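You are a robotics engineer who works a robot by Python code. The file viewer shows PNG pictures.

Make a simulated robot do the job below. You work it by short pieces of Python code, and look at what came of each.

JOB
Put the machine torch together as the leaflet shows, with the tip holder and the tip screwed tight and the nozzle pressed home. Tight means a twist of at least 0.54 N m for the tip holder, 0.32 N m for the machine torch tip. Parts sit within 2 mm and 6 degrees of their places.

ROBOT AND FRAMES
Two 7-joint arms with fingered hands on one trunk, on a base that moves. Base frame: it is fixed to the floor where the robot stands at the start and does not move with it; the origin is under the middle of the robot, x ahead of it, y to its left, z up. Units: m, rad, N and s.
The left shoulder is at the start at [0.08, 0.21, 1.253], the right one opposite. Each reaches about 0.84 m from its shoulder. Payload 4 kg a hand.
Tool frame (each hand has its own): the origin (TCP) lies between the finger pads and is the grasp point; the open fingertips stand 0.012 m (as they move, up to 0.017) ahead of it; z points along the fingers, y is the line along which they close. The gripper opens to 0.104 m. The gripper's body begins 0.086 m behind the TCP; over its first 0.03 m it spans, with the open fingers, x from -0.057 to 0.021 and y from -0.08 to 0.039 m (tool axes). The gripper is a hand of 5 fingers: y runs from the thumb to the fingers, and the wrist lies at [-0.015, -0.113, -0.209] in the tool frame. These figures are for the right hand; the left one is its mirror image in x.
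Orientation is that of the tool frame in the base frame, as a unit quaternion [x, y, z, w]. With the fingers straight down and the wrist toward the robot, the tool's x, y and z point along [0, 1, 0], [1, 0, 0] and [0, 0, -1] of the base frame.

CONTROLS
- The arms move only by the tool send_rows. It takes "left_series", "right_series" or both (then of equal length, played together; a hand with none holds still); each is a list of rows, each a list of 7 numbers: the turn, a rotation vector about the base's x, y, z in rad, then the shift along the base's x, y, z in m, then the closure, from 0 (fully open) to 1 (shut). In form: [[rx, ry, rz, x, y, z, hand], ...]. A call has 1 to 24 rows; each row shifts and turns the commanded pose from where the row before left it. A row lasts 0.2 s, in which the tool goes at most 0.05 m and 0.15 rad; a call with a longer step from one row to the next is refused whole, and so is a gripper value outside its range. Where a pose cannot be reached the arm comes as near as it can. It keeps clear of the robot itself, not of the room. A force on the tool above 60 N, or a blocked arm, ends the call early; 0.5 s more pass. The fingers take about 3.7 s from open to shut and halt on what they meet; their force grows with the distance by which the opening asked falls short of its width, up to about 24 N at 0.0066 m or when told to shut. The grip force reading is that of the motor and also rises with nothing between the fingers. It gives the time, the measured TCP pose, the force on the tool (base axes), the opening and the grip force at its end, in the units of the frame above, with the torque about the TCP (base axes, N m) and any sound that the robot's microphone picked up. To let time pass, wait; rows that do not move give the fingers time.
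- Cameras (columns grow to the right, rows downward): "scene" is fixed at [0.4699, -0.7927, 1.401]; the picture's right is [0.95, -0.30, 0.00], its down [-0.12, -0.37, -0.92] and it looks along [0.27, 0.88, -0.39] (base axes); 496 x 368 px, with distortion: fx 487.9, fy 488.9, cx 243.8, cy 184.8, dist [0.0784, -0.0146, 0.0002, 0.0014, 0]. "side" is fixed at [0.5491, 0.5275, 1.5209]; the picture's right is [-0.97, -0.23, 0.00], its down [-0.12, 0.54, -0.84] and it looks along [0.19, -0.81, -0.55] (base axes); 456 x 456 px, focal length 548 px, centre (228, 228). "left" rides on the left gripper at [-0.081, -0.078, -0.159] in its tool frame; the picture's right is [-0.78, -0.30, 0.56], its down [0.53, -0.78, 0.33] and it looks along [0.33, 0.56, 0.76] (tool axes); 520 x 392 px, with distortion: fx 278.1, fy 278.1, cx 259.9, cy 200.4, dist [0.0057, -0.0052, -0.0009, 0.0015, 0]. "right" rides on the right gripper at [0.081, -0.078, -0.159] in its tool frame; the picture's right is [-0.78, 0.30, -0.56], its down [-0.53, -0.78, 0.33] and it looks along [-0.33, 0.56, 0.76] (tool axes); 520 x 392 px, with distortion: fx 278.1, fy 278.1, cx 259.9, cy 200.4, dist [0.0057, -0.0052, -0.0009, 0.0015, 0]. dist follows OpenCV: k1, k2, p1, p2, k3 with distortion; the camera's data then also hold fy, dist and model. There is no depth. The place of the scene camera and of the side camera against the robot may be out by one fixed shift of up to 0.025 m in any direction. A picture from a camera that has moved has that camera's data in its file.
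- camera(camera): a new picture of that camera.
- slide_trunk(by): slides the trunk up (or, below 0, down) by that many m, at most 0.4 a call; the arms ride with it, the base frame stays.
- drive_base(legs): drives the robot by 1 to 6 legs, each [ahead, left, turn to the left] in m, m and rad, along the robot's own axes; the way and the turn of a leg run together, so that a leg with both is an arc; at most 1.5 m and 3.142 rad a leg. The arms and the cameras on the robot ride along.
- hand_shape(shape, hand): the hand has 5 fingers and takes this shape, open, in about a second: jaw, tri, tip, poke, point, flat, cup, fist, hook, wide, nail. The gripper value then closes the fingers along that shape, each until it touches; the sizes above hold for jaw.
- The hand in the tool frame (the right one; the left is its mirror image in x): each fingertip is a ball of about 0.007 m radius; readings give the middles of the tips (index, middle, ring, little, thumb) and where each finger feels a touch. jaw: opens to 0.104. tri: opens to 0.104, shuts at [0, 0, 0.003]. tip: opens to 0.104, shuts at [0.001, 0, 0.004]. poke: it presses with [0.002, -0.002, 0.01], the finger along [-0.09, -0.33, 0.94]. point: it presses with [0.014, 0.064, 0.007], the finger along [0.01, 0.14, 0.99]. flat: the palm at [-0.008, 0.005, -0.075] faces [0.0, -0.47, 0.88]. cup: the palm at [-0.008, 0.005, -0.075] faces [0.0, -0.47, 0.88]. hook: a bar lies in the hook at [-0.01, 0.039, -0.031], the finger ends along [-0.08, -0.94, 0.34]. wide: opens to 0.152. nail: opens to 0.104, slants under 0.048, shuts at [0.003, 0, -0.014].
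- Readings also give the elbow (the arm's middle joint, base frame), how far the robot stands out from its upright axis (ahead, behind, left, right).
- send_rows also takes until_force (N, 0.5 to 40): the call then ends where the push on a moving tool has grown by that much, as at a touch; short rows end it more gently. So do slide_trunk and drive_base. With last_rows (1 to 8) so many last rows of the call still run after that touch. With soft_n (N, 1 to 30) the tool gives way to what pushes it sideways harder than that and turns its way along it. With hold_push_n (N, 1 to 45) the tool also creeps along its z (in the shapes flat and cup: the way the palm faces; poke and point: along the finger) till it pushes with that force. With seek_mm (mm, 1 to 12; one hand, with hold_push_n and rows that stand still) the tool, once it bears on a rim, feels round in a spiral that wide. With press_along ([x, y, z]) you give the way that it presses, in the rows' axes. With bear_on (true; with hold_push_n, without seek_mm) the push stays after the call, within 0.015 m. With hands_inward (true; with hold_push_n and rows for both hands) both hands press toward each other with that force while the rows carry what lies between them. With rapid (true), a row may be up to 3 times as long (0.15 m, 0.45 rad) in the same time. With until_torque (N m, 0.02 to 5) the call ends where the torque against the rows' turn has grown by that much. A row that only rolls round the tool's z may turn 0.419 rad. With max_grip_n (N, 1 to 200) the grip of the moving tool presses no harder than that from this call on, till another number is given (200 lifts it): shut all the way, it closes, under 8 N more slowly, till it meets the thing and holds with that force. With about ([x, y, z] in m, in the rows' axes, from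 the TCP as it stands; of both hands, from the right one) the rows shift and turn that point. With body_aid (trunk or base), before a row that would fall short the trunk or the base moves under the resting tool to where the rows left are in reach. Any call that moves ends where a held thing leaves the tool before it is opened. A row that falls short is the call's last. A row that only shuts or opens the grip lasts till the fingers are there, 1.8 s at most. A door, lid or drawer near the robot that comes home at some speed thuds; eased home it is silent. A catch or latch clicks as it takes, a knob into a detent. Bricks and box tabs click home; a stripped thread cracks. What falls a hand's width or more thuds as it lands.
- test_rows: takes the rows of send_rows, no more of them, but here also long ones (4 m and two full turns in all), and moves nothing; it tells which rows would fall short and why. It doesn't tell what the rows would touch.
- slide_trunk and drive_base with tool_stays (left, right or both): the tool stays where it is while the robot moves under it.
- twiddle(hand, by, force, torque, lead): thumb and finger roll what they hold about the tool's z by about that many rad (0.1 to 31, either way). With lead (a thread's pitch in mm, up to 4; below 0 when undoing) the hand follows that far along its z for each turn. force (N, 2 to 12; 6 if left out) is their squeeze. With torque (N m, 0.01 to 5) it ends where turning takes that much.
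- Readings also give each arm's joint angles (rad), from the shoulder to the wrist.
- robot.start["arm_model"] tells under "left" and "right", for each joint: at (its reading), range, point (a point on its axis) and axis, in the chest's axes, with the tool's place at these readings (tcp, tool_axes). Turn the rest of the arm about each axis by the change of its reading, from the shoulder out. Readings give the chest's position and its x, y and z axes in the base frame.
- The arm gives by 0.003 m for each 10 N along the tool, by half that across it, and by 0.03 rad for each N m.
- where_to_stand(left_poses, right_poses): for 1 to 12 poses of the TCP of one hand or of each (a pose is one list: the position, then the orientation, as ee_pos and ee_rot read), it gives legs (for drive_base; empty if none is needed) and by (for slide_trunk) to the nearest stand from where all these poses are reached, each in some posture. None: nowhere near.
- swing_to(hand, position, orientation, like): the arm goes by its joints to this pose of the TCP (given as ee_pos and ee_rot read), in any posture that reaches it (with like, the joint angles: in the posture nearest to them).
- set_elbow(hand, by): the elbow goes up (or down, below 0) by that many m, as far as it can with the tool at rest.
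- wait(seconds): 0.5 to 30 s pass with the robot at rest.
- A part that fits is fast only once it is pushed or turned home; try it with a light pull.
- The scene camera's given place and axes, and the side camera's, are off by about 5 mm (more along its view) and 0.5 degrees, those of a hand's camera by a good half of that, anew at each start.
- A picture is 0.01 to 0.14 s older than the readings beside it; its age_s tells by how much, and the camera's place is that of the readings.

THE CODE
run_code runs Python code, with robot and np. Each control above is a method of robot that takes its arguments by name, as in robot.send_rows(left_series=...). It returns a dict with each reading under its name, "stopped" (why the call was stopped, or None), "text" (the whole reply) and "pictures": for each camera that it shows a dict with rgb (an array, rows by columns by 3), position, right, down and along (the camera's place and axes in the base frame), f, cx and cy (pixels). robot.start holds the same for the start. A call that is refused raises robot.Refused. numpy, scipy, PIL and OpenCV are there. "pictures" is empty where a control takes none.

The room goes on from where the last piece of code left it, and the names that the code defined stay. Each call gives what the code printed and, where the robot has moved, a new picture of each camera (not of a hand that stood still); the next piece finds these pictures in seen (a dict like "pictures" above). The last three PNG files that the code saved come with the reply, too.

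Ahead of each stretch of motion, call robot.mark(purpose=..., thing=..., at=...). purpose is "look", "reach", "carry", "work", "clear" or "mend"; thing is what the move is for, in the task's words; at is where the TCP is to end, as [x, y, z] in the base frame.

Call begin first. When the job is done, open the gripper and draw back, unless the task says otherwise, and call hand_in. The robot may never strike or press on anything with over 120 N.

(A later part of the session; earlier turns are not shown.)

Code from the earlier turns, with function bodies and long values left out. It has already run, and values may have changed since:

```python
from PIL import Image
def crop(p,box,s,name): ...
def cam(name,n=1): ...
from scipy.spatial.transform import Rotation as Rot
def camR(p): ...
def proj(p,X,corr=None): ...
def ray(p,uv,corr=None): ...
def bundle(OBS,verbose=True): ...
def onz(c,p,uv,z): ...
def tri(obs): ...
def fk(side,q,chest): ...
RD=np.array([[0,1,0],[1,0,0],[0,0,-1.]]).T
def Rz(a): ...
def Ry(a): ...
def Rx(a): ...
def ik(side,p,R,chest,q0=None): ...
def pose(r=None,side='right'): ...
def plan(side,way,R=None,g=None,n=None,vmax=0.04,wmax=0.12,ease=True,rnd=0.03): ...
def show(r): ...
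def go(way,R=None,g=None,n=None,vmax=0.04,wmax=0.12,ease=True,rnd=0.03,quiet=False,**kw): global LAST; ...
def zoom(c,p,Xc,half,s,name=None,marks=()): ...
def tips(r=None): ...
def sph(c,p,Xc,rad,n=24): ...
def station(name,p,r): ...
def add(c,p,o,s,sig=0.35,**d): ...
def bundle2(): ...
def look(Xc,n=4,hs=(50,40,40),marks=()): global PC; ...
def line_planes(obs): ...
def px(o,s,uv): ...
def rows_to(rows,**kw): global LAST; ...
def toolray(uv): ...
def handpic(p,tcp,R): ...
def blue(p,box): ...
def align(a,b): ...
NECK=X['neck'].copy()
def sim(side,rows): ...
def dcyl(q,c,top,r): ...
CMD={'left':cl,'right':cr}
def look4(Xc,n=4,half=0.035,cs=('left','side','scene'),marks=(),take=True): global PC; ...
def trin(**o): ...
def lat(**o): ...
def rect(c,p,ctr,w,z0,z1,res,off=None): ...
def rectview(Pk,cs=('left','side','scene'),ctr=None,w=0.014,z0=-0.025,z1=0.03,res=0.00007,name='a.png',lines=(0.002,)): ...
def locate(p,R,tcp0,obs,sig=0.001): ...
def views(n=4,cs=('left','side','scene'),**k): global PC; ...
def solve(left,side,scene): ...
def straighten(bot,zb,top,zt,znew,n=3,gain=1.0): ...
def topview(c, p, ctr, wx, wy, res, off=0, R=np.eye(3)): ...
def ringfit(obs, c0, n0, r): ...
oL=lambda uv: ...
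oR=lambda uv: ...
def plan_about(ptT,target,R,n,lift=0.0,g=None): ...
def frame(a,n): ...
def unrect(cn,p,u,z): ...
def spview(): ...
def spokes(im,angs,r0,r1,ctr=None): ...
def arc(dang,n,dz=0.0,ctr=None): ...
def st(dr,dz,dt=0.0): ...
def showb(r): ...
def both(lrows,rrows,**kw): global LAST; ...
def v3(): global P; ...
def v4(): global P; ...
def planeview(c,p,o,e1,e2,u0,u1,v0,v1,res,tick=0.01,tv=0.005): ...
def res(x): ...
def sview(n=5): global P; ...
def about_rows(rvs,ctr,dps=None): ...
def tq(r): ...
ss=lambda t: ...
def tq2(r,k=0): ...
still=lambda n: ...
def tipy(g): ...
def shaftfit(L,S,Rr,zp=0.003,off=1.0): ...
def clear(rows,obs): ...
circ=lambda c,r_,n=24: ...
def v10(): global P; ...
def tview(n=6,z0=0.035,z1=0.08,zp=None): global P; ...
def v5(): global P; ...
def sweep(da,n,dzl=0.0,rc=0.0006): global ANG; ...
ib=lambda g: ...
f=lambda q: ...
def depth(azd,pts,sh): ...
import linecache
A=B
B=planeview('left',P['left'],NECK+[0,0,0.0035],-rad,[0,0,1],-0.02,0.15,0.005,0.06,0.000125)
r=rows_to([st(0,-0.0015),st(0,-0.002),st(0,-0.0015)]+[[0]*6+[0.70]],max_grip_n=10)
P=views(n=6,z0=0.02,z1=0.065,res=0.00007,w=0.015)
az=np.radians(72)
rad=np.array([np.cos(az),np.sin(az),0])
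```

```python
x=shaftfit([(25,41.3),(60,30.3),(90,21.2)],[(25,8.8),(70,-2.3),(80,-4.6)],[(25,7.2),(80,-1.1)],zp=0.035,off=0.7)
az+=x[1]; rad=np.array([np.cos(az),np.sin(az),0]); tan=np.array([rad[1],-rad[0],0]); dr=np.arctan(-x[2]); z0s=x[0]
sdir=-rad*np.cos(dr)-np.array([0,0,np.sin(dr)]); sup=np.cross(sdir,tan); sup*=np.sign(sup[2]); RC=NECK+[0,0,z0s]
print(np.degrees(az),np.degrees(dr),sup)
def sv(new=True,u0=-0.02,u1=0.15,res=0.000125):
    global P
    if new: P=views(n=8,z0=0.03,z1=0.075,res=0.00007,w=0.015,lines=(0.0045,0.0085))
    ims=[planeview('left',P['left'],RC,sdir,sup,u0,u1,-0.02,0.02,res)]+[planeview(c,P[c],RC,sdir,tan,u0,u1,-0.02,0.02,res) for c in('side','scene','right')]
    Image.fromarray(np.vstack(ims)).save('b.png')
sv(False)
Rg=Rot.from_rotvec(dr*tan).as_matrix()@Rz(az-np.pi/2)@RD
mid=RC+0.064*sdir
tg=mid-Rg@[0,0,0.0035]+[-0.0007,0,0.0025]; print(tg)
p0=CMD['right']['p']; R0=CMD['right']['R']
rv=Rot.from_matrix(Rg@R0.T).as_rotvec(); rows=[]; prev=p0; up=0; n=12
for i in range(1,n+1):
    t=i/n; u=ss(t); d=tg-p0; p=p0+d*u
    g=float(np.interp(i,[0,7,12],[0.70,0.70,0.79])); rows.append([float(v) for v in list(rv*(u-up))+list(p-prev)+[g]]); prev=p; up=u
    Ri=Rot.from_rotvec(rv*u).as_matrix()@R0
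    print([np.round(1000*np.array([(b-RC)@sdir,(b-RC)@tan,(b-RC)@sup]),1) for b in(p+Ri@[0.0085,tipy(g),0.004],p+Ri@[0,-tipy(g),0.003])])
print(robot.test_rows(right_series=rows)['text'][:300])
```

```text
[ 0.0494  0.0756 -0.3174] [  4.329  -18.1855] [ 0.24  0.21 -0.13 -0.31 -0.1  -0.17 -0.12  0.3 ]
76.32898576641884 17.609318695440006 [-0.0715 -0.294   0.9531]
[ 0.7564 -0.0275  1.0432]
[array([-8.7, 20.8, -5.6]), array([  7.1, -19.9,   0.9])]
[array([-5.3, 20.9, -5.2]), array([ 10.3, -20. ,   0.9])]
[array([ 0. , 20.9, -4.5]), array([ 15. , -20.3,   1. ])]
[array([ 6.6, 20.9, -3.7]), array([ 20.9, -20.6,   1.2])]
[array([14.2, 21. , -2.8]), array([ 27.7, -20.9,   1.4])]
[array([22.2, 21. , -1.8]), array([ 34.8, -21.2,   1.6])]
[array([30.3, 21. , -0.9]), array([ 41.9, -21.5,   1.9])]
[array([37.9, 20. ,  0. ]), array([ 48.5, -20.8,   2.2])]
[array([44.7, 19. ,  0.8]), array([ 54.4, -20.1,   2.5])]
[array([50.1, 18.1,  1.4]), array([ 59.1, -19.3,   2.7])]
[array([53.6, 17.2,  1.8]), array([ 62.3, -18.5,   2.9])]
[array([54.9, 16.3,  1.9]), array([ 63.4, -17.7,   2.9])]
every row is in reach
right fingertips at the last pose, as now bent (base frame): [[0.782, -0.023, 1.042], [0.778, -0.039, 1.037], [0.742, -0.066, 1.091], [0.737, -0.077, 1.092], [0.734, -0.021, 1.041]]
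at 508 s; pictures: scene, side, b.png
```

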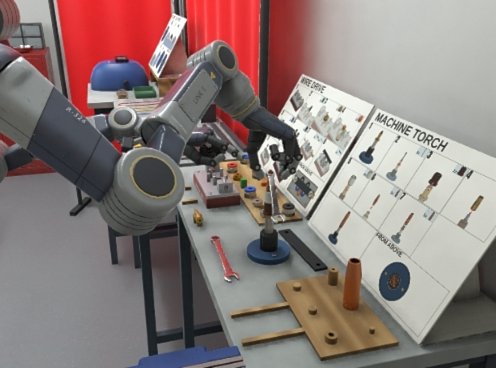

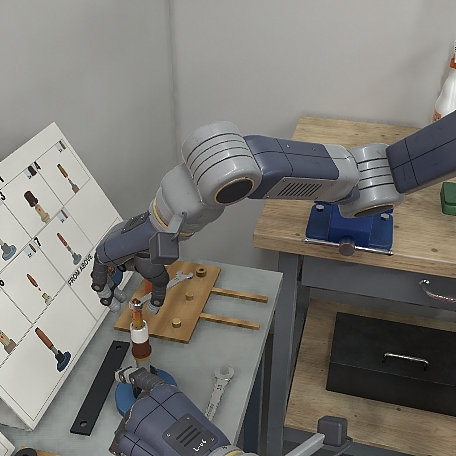

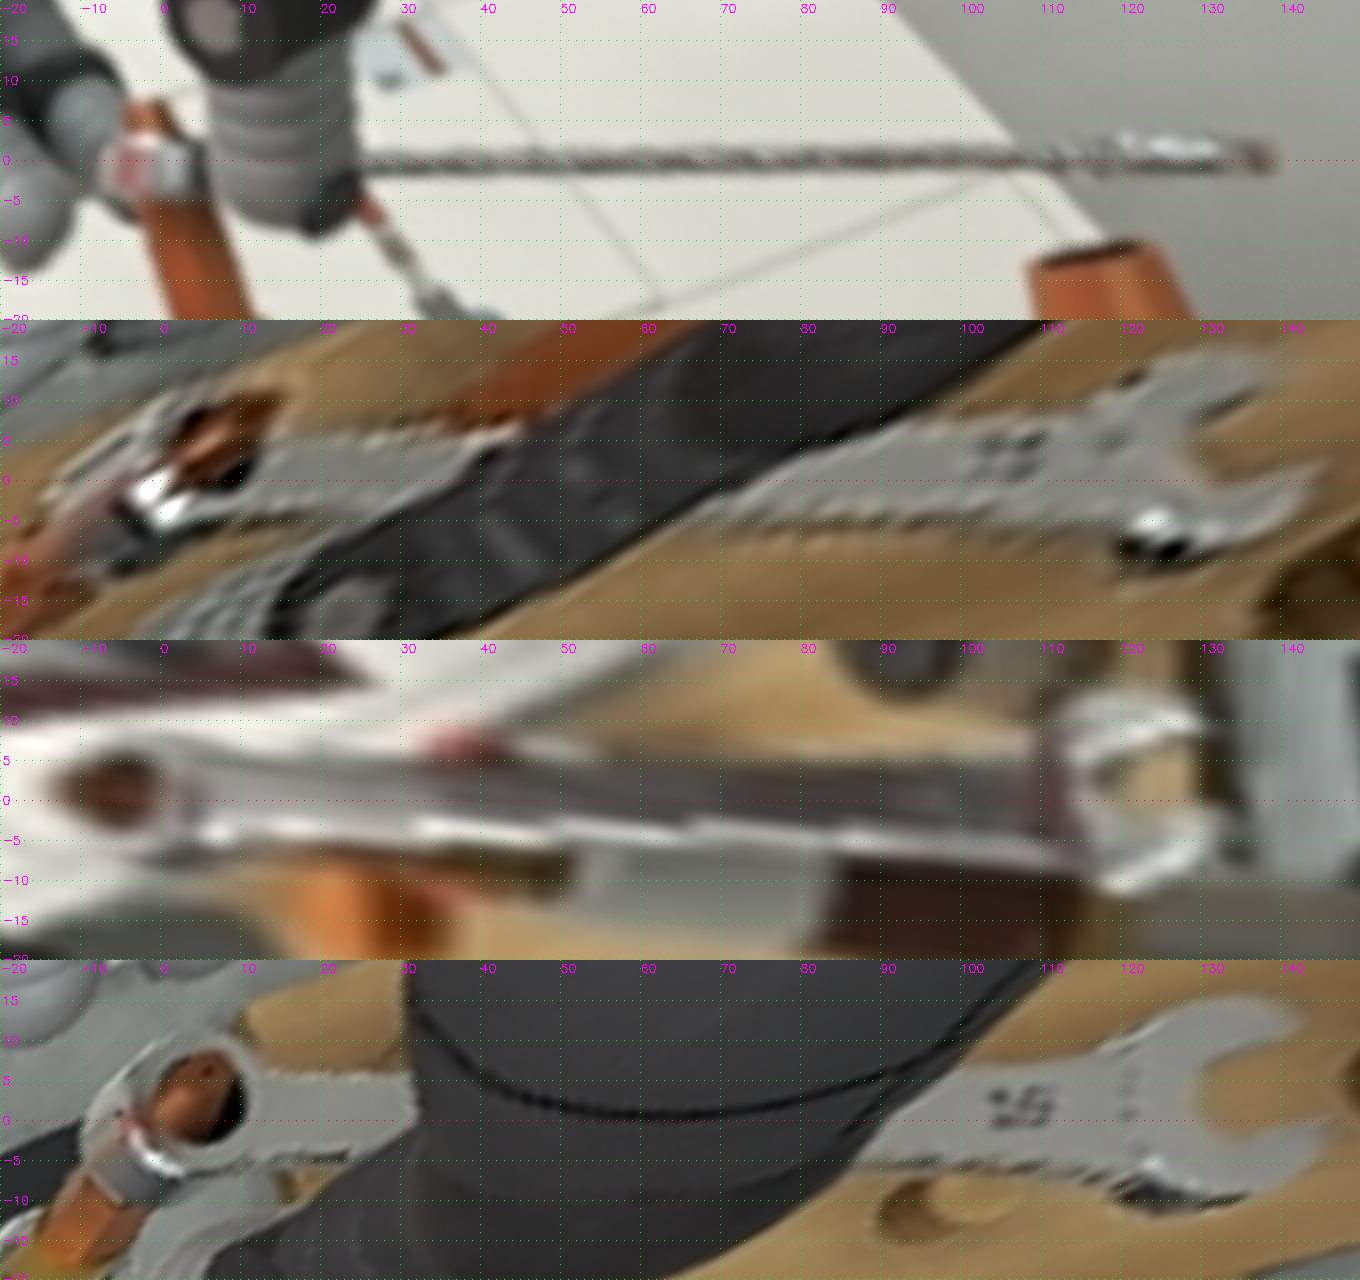

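```python
mid=RC+0.068*sdir; dr-=np.radians(0.5)
sdir=-rad*np.cos(dr)-np.array([0,0,np.sin(dr)]); sup=np.cross(sdir,tan); sup*=np.sign(sup[2]); RC=mid-0.068*sdir
Rg=Rot.from_rotvec(dr*tan).as_matrix()@Rz(az-np.pi/2)@RD
tg=mid-Rg@[0,0,0.0035]+[-0.0007,0,0.0022]; print(tg)
p0=CMD['right']['p']; R0=CMD['right']['R']
rv=Rot.from_matrix(Rg@R0.T).as_rotvec(); rows=[]; prev=p0; up=0; n=12
for i in range(1,n+1):
    t=i/n; u=ss(t); d=tg-p0; p=p0+d*u
    g=float(np.interp(i,[0,7,12],[0.70,0.70,0.78])); rows.append([float(v) for v in list(rv*(u-up))+list(p-prev)+[g]]); prev=p; up=u
robot.mark(purpose='mend',thing='10 mm spanner',at=[float(v) for v in tg])
r=rows_to(rows)
sv(True,0.02,0.13,0.0001)
```

```text
[ 0.7555 -0.0312  1.0417]
t 511.2 stop: None | pos [ 0.7571 -0.0288  1.0414] rot [ 0.2973 -0.0327 -0.2347] | cmd [ 0.7555 -0.0312  1.0417]
    right_ft_force: [0.1, 1.0, -0.6]
    right_torque: [-0.02, -0.01, -0.01]
    right_finger_gap: 0.0244
    right_finger_force: 0.2
    right_fingertips: [[0.0095, 0.0175, 0.0038], [-0.009, 0.0192, 0.0035], [-0.0252, -0.0076, -0.0556], [-0.0368, -0.0079, -0.0616], [0.0005, -0.0191, 0.0032]]
    right_joint angles: [0.625, 0.658, -1.0, 1.724, 0.332, -1.388, 0.866]
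    right joints allow a turn about the tool's z of: [1.047, -3.491]
left right = [-0.5323 -0.8466]
side right = [-0.9119 -0.4104]
scene right = [ 0.9392 -0.3434]
panel width 430 mm/px 0.06999999999999999
at 511 s; pictures: scene, right, side, a.png, b.png
```

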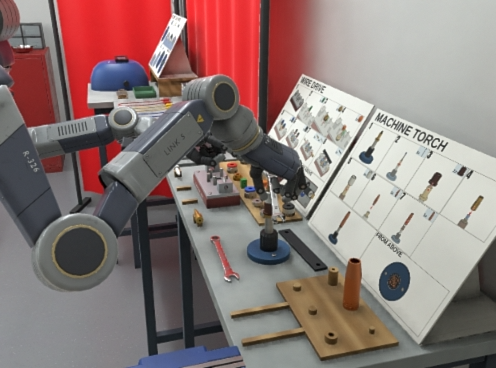

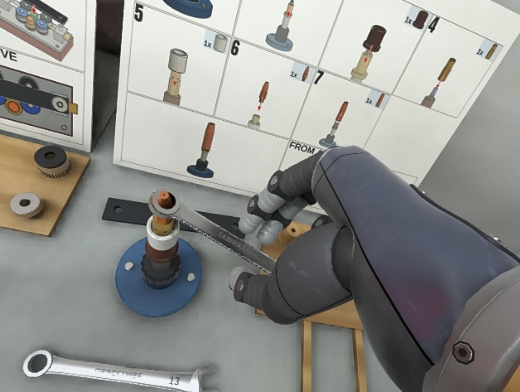

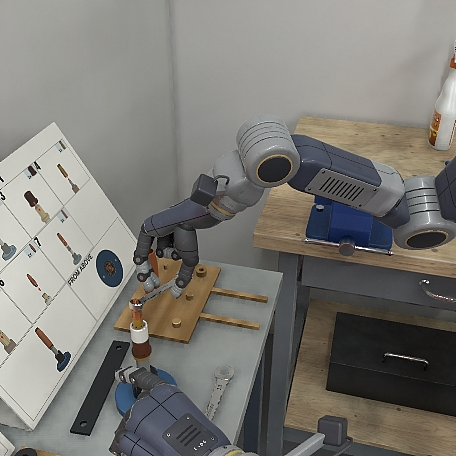

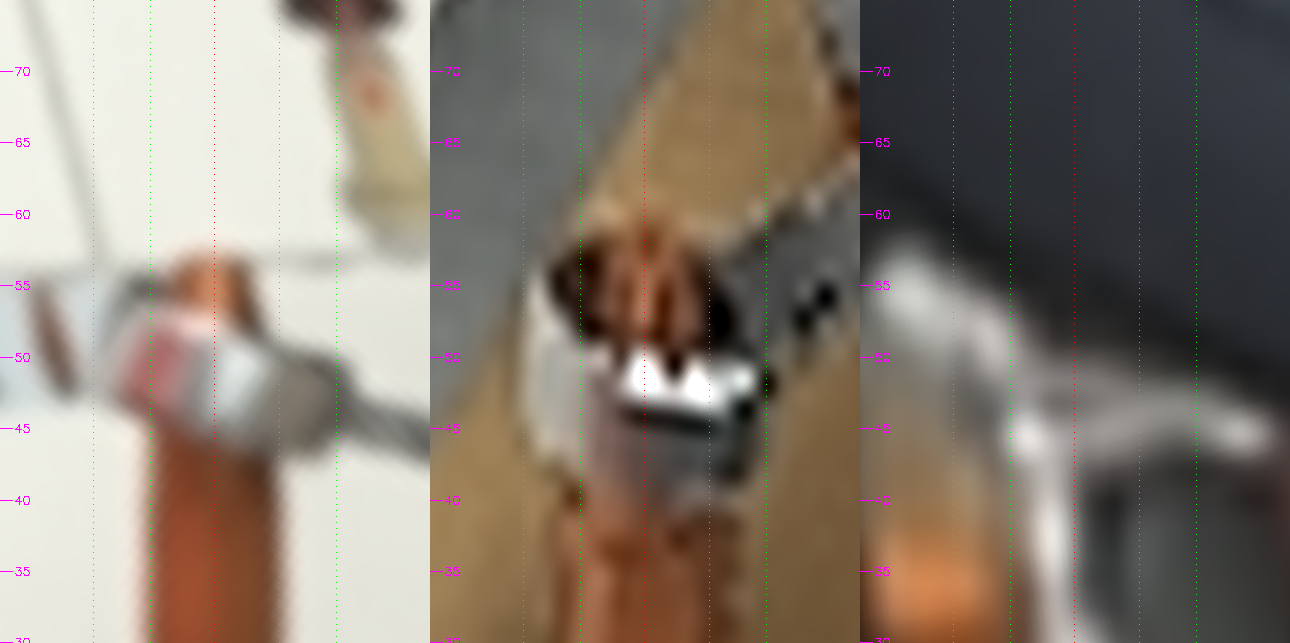

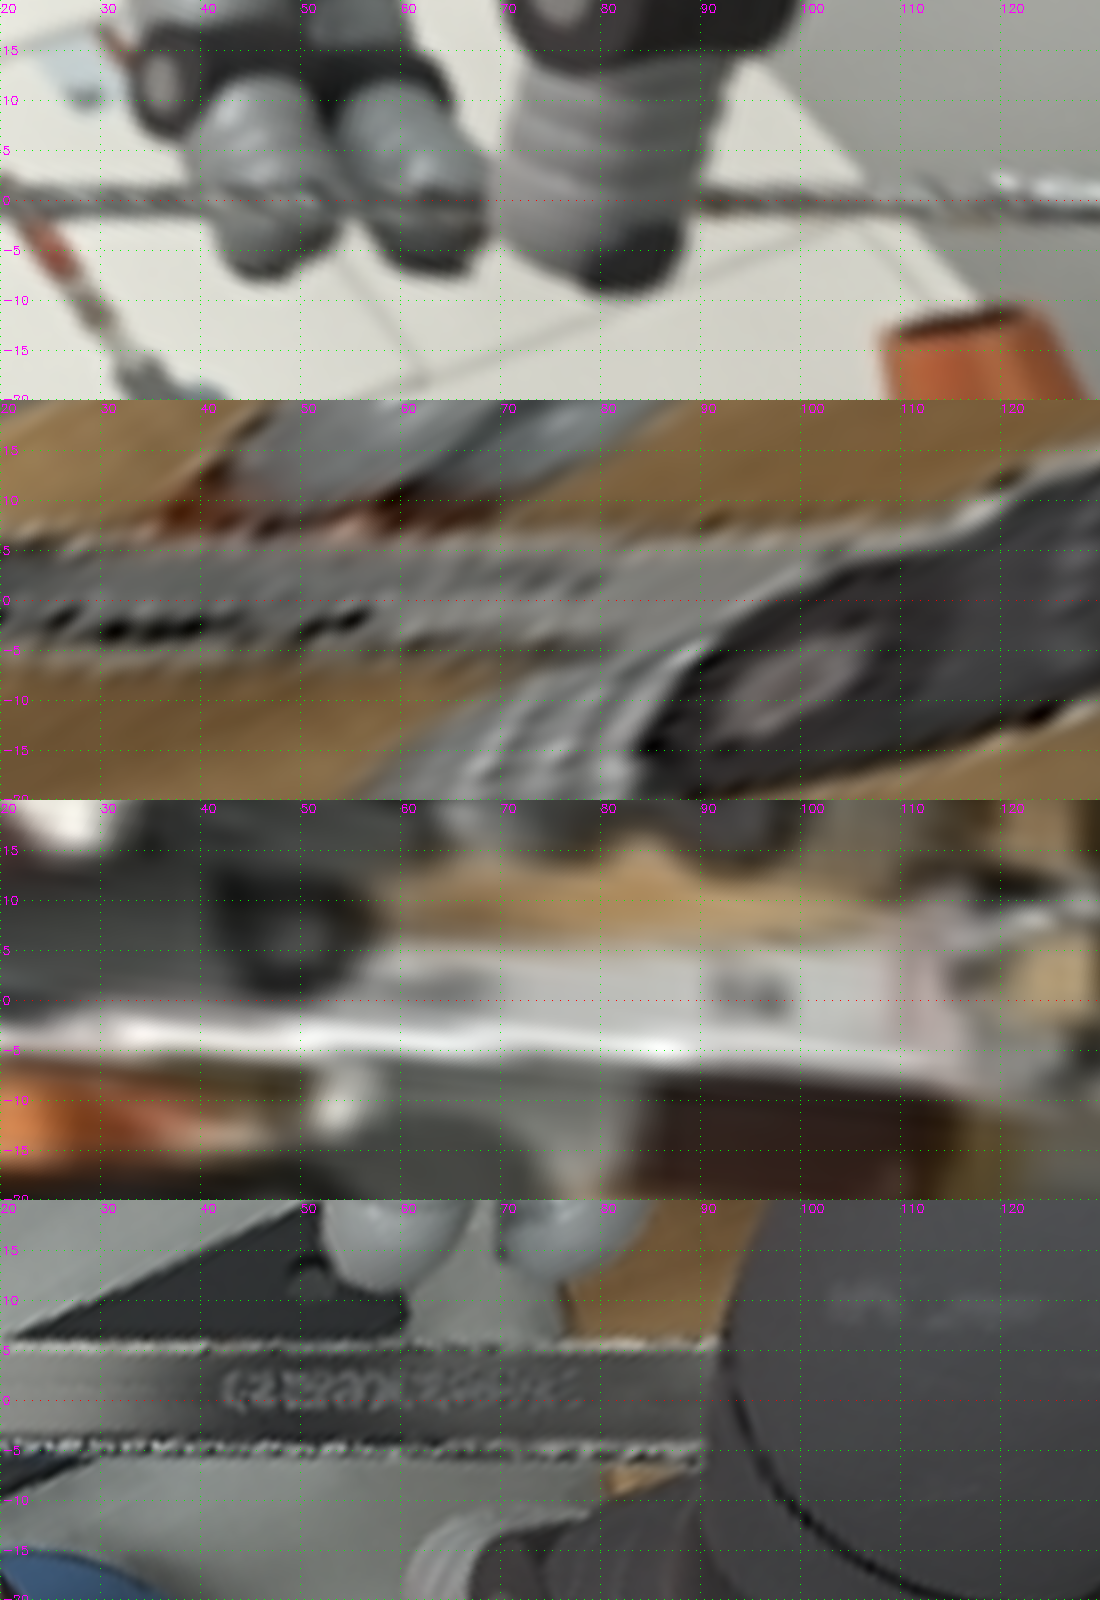

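```python
print(r['right_elbow'])
Lc=P['left']['position']-RC; Lc=1000*np.array([Lc@sdir,Lc@tan,Lc@sup]); print(Lc)
dd=[Lc[2]+(z-Lc[2])*(t_-Lc[1])/(-Lc[1]) for z,t_ in((-8.2,19),(-7.6,20.5),(-9.4,-20.5))]; print(dd)
dz=(-7.8-((dd[0]+dd[1])/4+dd[2]/2))/1000; print(dz); assert abs(dz)<0.0013
rows=[[0,0,0]+list(dz/2*sup)+[0.795],[0,0,0]+list(dz/2*sup)+[0.81]]
r=rows_to(rows+[[0]*6+[1.0]]*3,max_grip_n=5)
sv(True,0.0,0.13,0.0001)
```

```text
[0.4147, -0.2257, 1.0902]
[ -95.3724 -270.9304    2.5272]
[np.float64(-8.952287782482713), np.float64(-8.366279815225692), np.float64(-8.497522860836291)]
0.000778403329845248
t 513.6 stop: None | pos [ 0.7559 -0.0298  1.0421] rot [ 0.2973 -0.0327 -0.2347] | cmd [ 0.7554 -0.0314  1.0424]
    right_ft_force: [1.5, 0.0, -0.6]
    right_mean force: [0.11, 0.33, -0.16]
    right_torque: [0.01, -0.03, 0.01]
    right_finger_gap: 0.0074
    right_finger_force: 4.7
    right_fingertips: [[0.0094, 0.0096, 0.0038], [-0.0089, 0.0091, 0.004], [-0.0247, -0.007, -0.0619], [-0.0368, -0.0082, -0.0678], [-0.0003, -0.0115, 0.0026]]
    right_touch: [[0.0088, 0.0055, 0.004], [-0.0094, 0.0041, 0.004], -, -, [-0.0001, -0.0066, 0.004]]
    right_joint angles: [0.625, 0.658, -0.997, 1.728, 0.332, -1.393, 0.866]
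    right joints allow a turn about the tool's z of: [1.047, -3.491]
left right = [-0.5323 -0.8466]
side right = [-0.9119 -0.4104]
scene right = [ 0.9392 -0.3434]
panel width 430 mm/px 0.06999999999999999
at 514 s; pictures: scene, right, side, a.png, b.png
```

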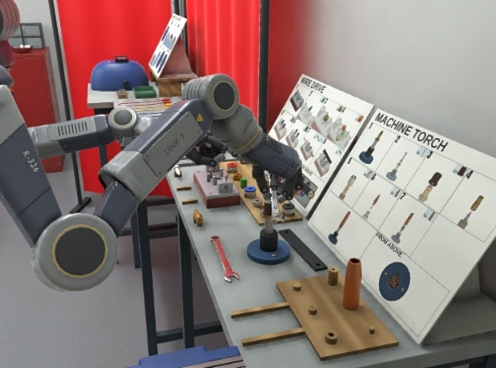

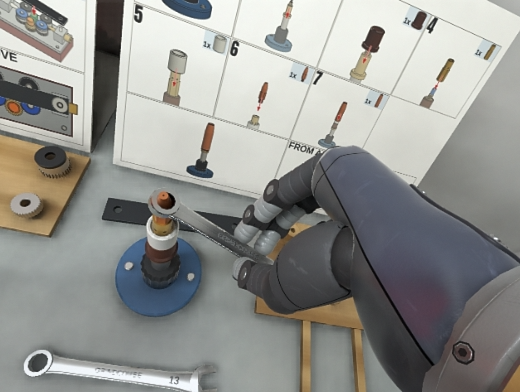

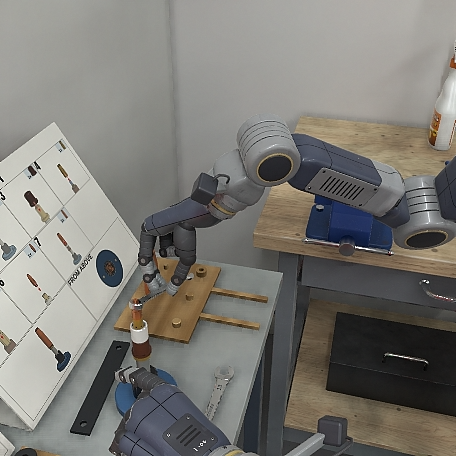

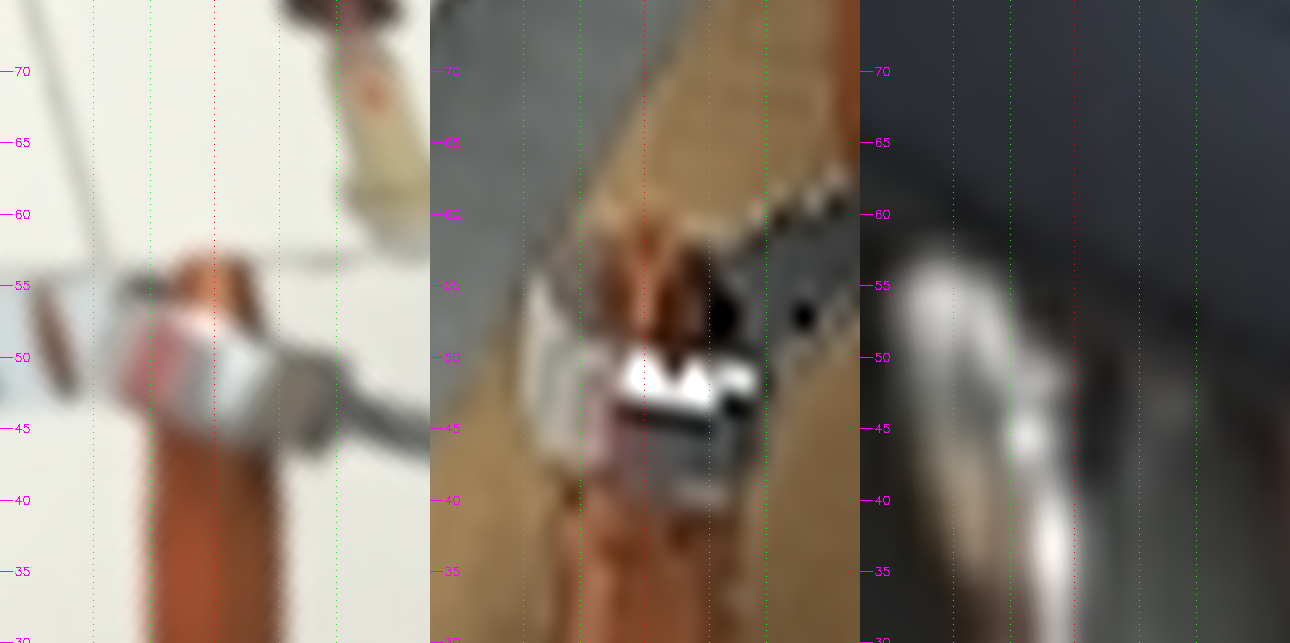

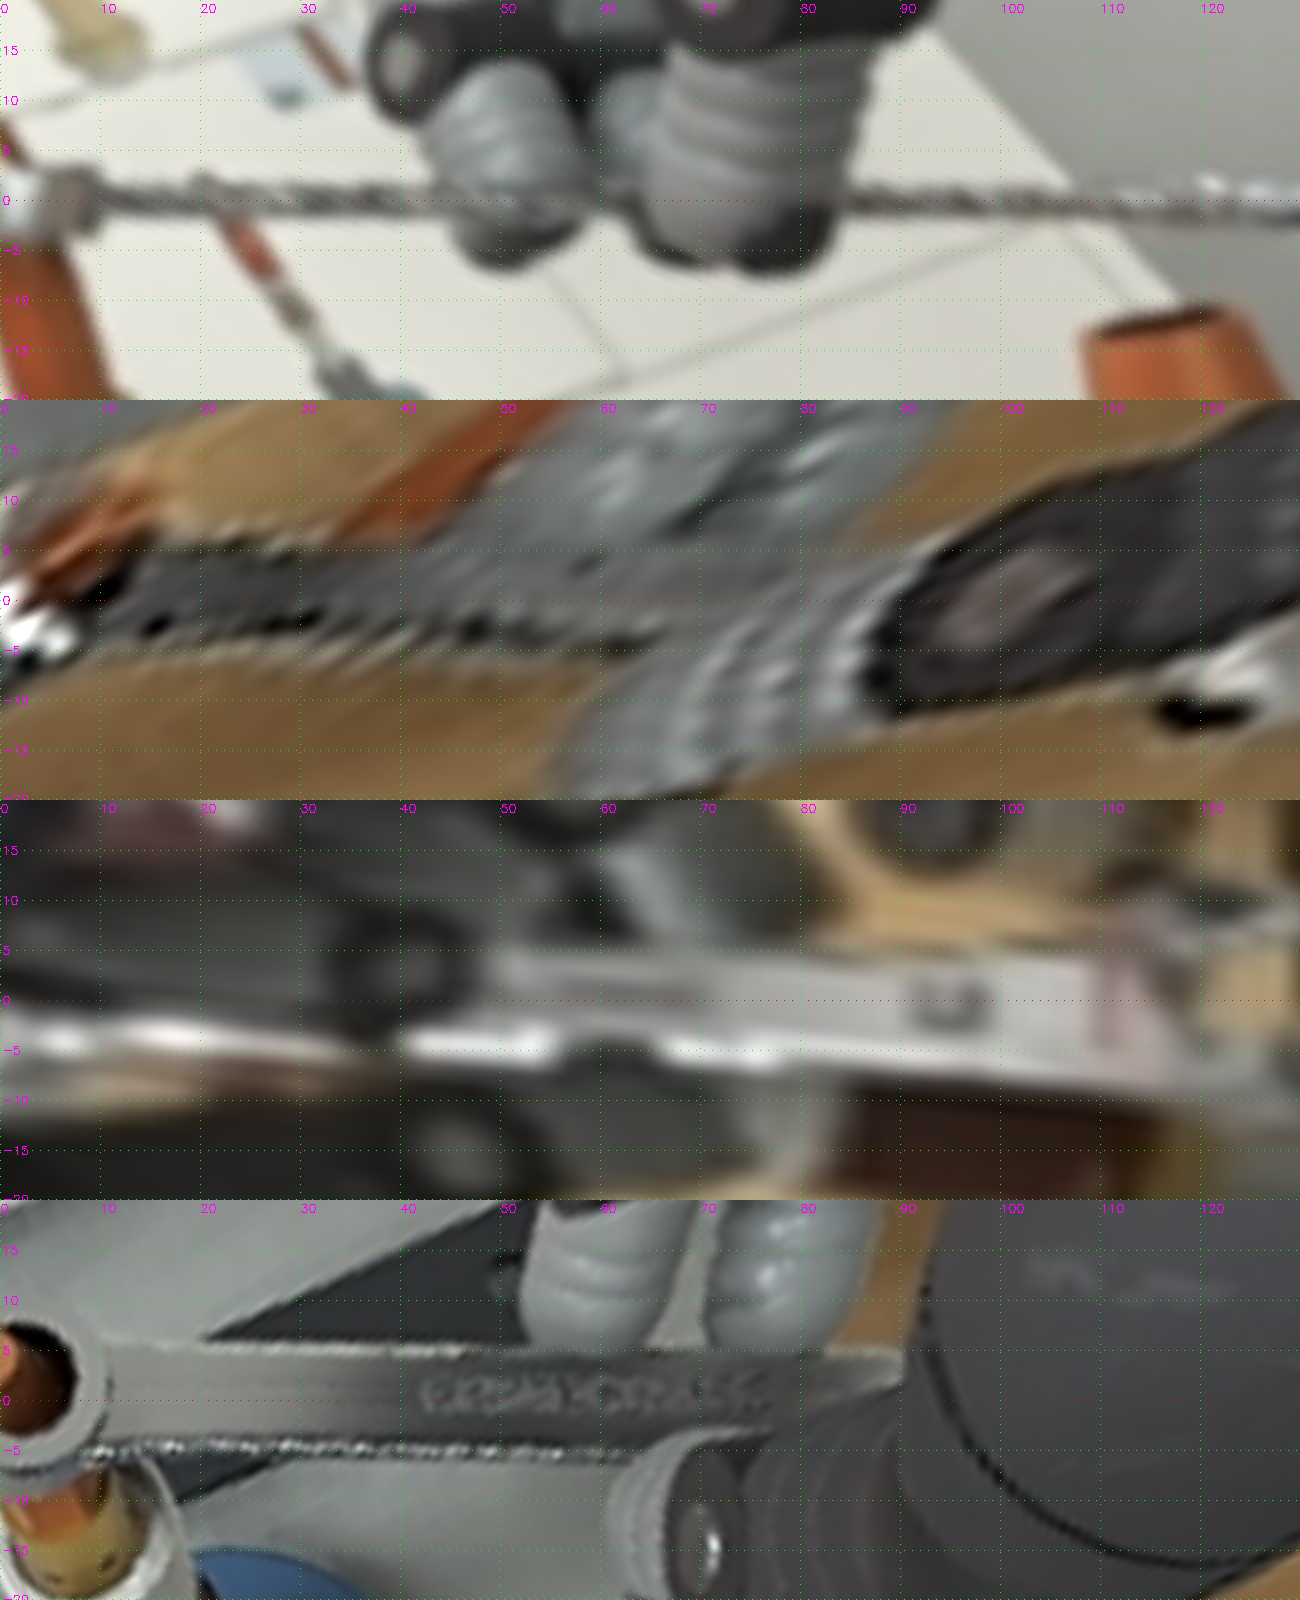

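```python
robot.mark(purpose='carry',thing='10 mm spanner',at=[0.6908,-0.172,0.894])
pg,Rgr=CMD['right']['p'].copy(),CMD['right']['R'].copy(); RC0,sd0,su0=RC.copy(),sdir.copy(),sup.copy()
def follow():
    global RC,sdir,sup
    D=CMD['right']['R']@Rgr.T; o=np.array([0,0,0.0025])
    RC=CMD['right']['p']+D@(RC0+o-pg)-o; sdir=D@sd0; sup=D@su0
ctr=NECK+[0,0,0.0512]
rows=about_rows([np.radians(-a)*tan for a in(1,1.5,2,2,2,1.5)],ctr,[[0,0,d] for d in(0,0,0.0003,0.0006,0.0008,0.0008)])
r=rows_to(rows); follow()
sv(True,0.0,0.13,0.0001)
```

```text
t 515.0 stop: stopped in row 6 (right hand): the held thing left the tool; the commanded pose is now the measured one | pos [ 0.7565 -0.0317  1.0554] rot [ 0.1362 -0.0142 -0.2397] | cmd [ 0.7565 -0.0317  1.0554]
    right_ft_force: [-0.9, 1.2, -0.8]
    right_torque: [0.02, 0.03, 0.01]
    right_finger_gap: 0.0001
    right_finger_force: 0.1
    right_fingertips: [[0.0094, 0.006, 0.0047], [-0.008, 0.0074, 0.0041], [-0.025, -0.0066, -0.0566], [-0.036, -0.0082, -0.0641], [0.0004, -0.0065, 0.0028]]
    right_joint angles: [0.527, 0.768, -1.012, 1.703, 0.281, -1.55, 0.897]
    right joints allow a turn about the tool's z of: [0.873, -3.491]
    stopped in row 6 (right hand): the held thing left the tool; the commanded pose is now the measured one
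left right = [-0.5323 -0.8466]
side right = [-0.9119 -0.4104]
scene right = [ 0.9392 -0.3434]
panel width 430 mm/px 0.06999999999999999
at 515 s; pictures: scene, right, side, a.png, b.png
```

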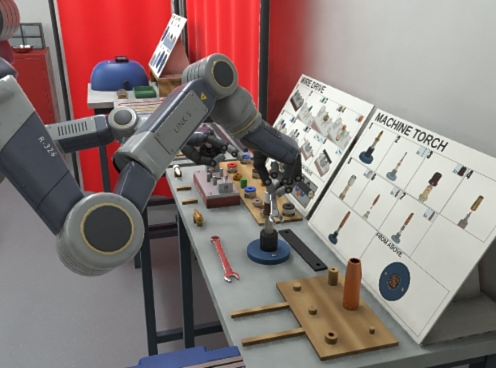

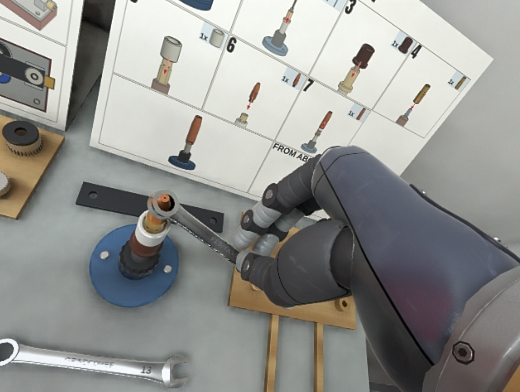

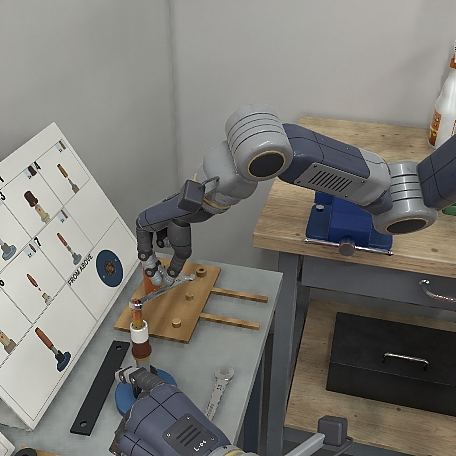

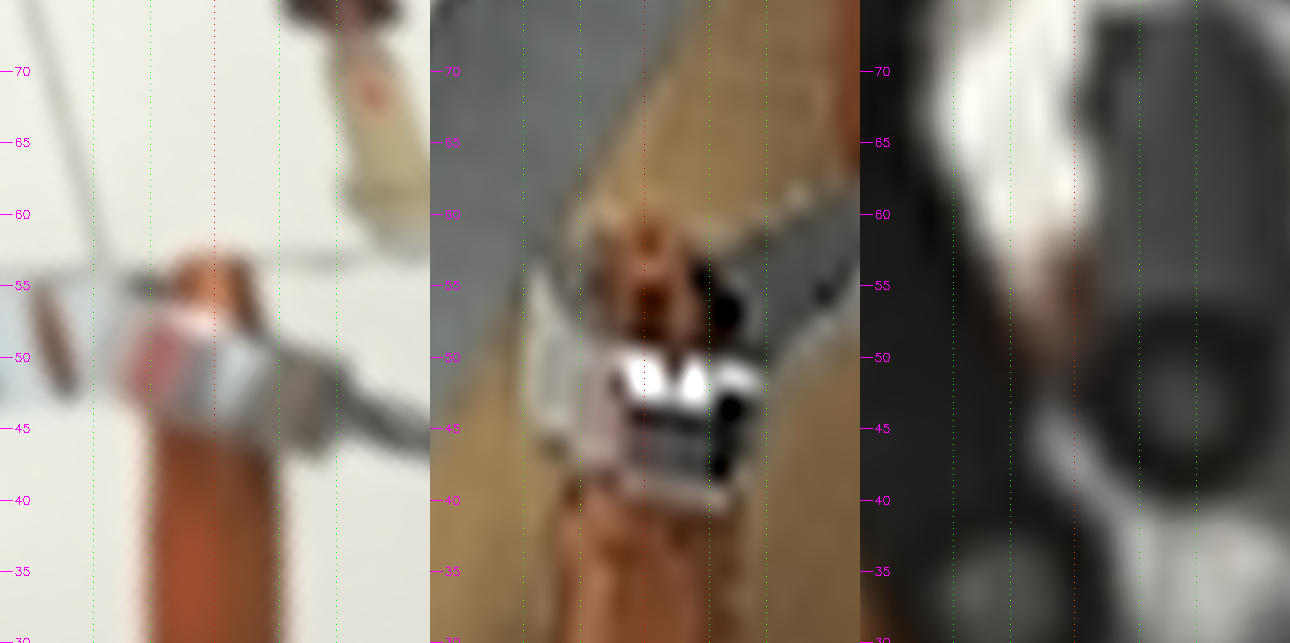

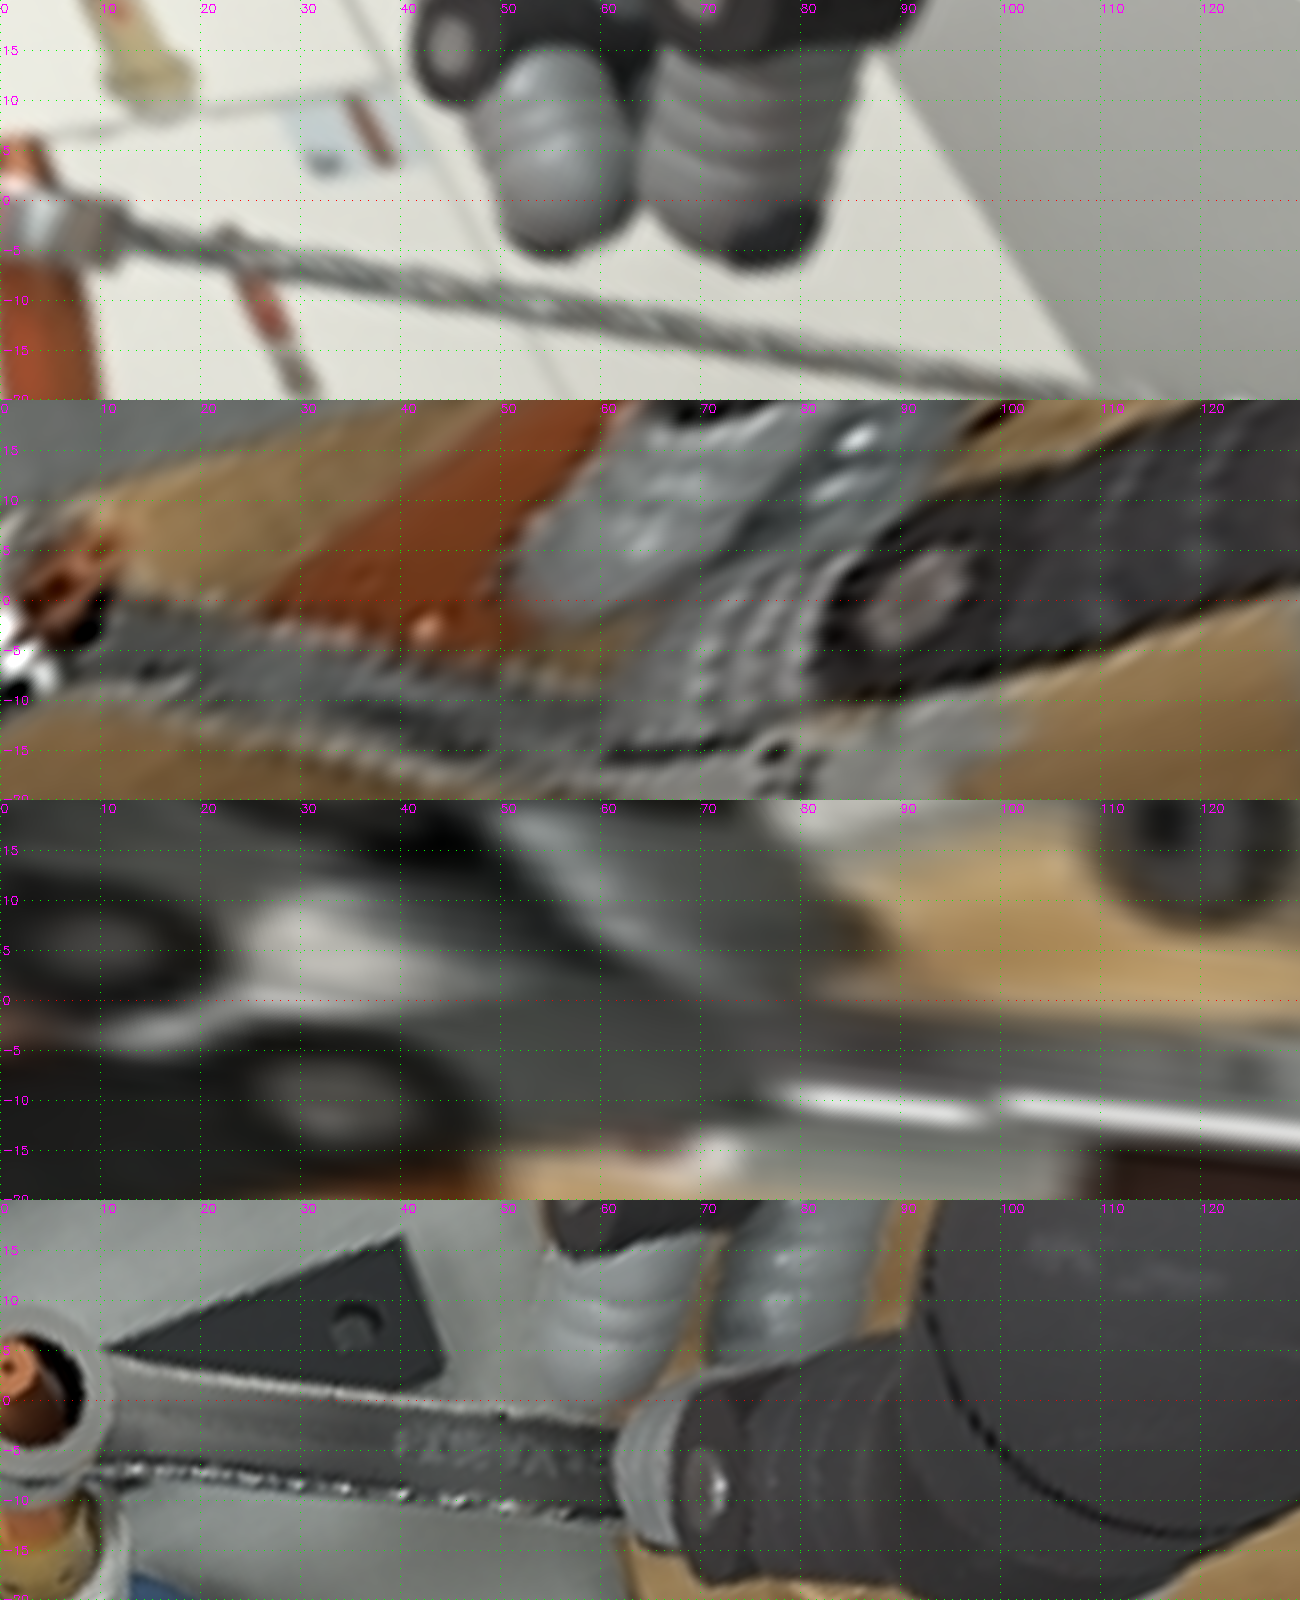

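```python
RC,sdir,sup=RC0.copy(),sd0.copy(),su0.copy()
sv(False)
Image.fromarray(planeview('left',P['left'],RC,sdir,sup,0.09,0.15,-0.012,0.012,0.00005,tv=0.002)).save('a.png')
Lc=(P['left']['position']-NECK)*1000
print('up  ',depth(105.83,[(35,32,69,20.4),(57,29,87,20.9),(120,17,78,-22.1)],lambda r_:44.9-0.1369*r_))
print('down',depth(106.6,[(39,59.7,56,10.3),(61,59.5,74.5,10.6),(90,56,65,-11.5)],lambda r_:64+0.011*r_))
print('down',depth(106.6,[(38,50.7,56,10.3),(60,50.7,74.5,10.6),(87,46.3,65,-11.5)],lambda r_:54.7+0.011*r_))
print('good',depth(86,[(57,8,68,12),(75,8.3,86,12),(91,-0.5,77,-12)],lambda r_:13.6))
print('c153',depth(87,[(39,23.2,56.4,21.5),(58,21.7,73.6,21),(84,11.8,65,-20)],lambda r_:31.7-0.079*r_))
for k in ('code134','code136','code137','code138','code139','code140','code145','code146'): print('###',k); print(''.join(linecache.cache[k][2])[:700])
```

```text
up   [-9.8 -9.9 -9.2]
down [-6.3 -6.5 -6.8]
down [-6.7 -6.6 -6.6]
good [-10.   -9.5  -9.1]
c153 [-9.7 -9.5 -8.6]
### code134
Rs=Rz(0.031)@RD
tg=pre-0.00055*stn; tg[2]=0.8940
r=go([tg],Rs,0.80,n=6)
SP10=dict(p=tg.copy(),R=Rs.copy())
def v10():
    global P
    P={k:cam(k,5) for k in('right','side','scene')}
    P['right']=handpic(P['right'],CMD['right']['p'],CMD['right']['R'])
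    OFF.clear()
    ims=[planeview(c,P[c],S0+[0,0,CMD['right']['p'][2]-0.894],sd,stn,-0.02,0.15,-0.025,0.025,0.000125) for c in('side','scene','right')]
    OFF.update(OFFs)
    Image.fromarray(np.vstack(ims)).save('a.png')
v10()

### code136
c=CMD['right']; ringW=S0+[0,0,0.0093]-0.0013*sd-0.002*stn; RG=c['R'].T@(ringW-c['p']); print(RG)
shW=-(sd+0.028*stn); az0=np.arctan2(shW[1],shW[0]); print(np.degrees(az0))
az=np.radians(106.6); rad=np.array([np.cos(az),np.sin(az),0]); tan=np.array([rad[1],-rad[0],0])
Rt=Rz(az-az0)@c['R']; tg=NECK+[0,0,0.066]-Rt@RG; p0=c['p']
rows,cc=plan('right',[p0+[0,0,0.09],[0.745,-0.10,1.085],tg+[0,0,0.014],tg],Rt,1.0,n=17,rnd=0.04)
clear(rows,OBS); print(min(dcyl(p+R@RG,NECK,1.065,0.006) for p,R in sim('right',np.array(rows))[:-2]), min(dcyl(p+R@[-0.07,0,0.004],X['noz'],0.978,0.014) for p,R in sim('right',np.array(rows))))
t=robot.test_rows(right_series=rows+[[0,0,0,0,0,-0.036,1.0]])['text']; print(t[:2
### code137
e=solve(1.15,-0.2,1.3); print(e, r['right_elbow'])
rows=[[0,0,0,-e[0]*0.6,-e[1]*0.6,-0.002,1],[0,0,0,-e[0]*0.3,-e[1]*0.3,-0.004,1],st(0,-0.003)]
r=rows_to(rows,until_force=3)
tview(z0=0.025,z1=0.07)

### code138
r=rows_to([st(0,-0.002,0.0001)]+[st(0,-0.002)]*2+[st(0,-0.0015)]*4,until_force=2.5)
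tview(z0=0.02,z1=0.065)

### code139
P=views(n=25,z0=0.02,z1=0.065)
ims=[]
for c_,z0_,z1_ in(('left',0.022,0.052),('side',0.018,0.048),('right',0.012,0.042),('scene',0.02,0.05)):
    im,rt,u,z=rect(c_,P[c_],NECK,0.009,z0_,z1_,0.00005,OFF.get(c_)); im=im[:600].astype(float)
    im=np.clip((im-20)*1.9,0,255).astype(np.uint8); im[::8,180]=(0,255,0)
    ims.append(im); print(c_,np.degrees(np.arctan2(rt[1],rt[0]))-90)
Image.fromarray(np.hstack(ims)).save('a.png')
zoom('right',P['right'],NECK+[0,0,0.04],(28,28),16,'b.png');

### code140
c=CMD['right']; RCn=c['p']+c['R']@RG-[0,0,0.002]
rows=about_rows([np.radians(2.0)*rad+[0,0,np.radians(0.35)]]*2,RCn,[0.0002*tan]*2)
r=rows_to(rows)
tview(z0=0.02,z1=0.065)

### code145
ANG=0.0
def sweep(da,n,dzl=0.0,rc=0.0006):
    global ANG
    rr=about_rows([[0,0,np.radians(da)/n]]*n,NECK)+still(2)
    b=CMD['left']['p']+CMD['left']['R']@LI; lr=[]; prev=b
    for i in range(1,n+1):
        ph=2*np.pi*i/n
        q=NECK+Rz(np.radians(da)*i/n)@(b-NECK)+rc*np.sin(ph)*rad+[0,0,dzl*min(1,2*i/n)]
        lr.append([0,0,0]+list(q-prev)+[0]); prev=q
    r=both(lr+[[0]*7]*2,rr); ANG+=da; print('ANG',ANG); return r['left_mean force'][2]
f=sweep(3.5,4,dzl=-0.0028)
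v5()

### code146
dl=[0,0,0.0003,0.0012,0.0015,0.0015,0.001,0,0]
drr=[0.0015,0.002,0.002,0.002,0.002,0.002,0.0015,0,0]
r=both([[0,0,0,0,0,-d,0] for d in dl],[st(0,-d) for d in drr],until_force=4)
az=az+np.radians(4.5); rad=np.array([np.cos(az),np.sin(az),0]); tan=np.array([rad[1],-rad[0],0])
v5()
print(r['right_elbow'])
at 515 s; pictures: b.png, a.png
```

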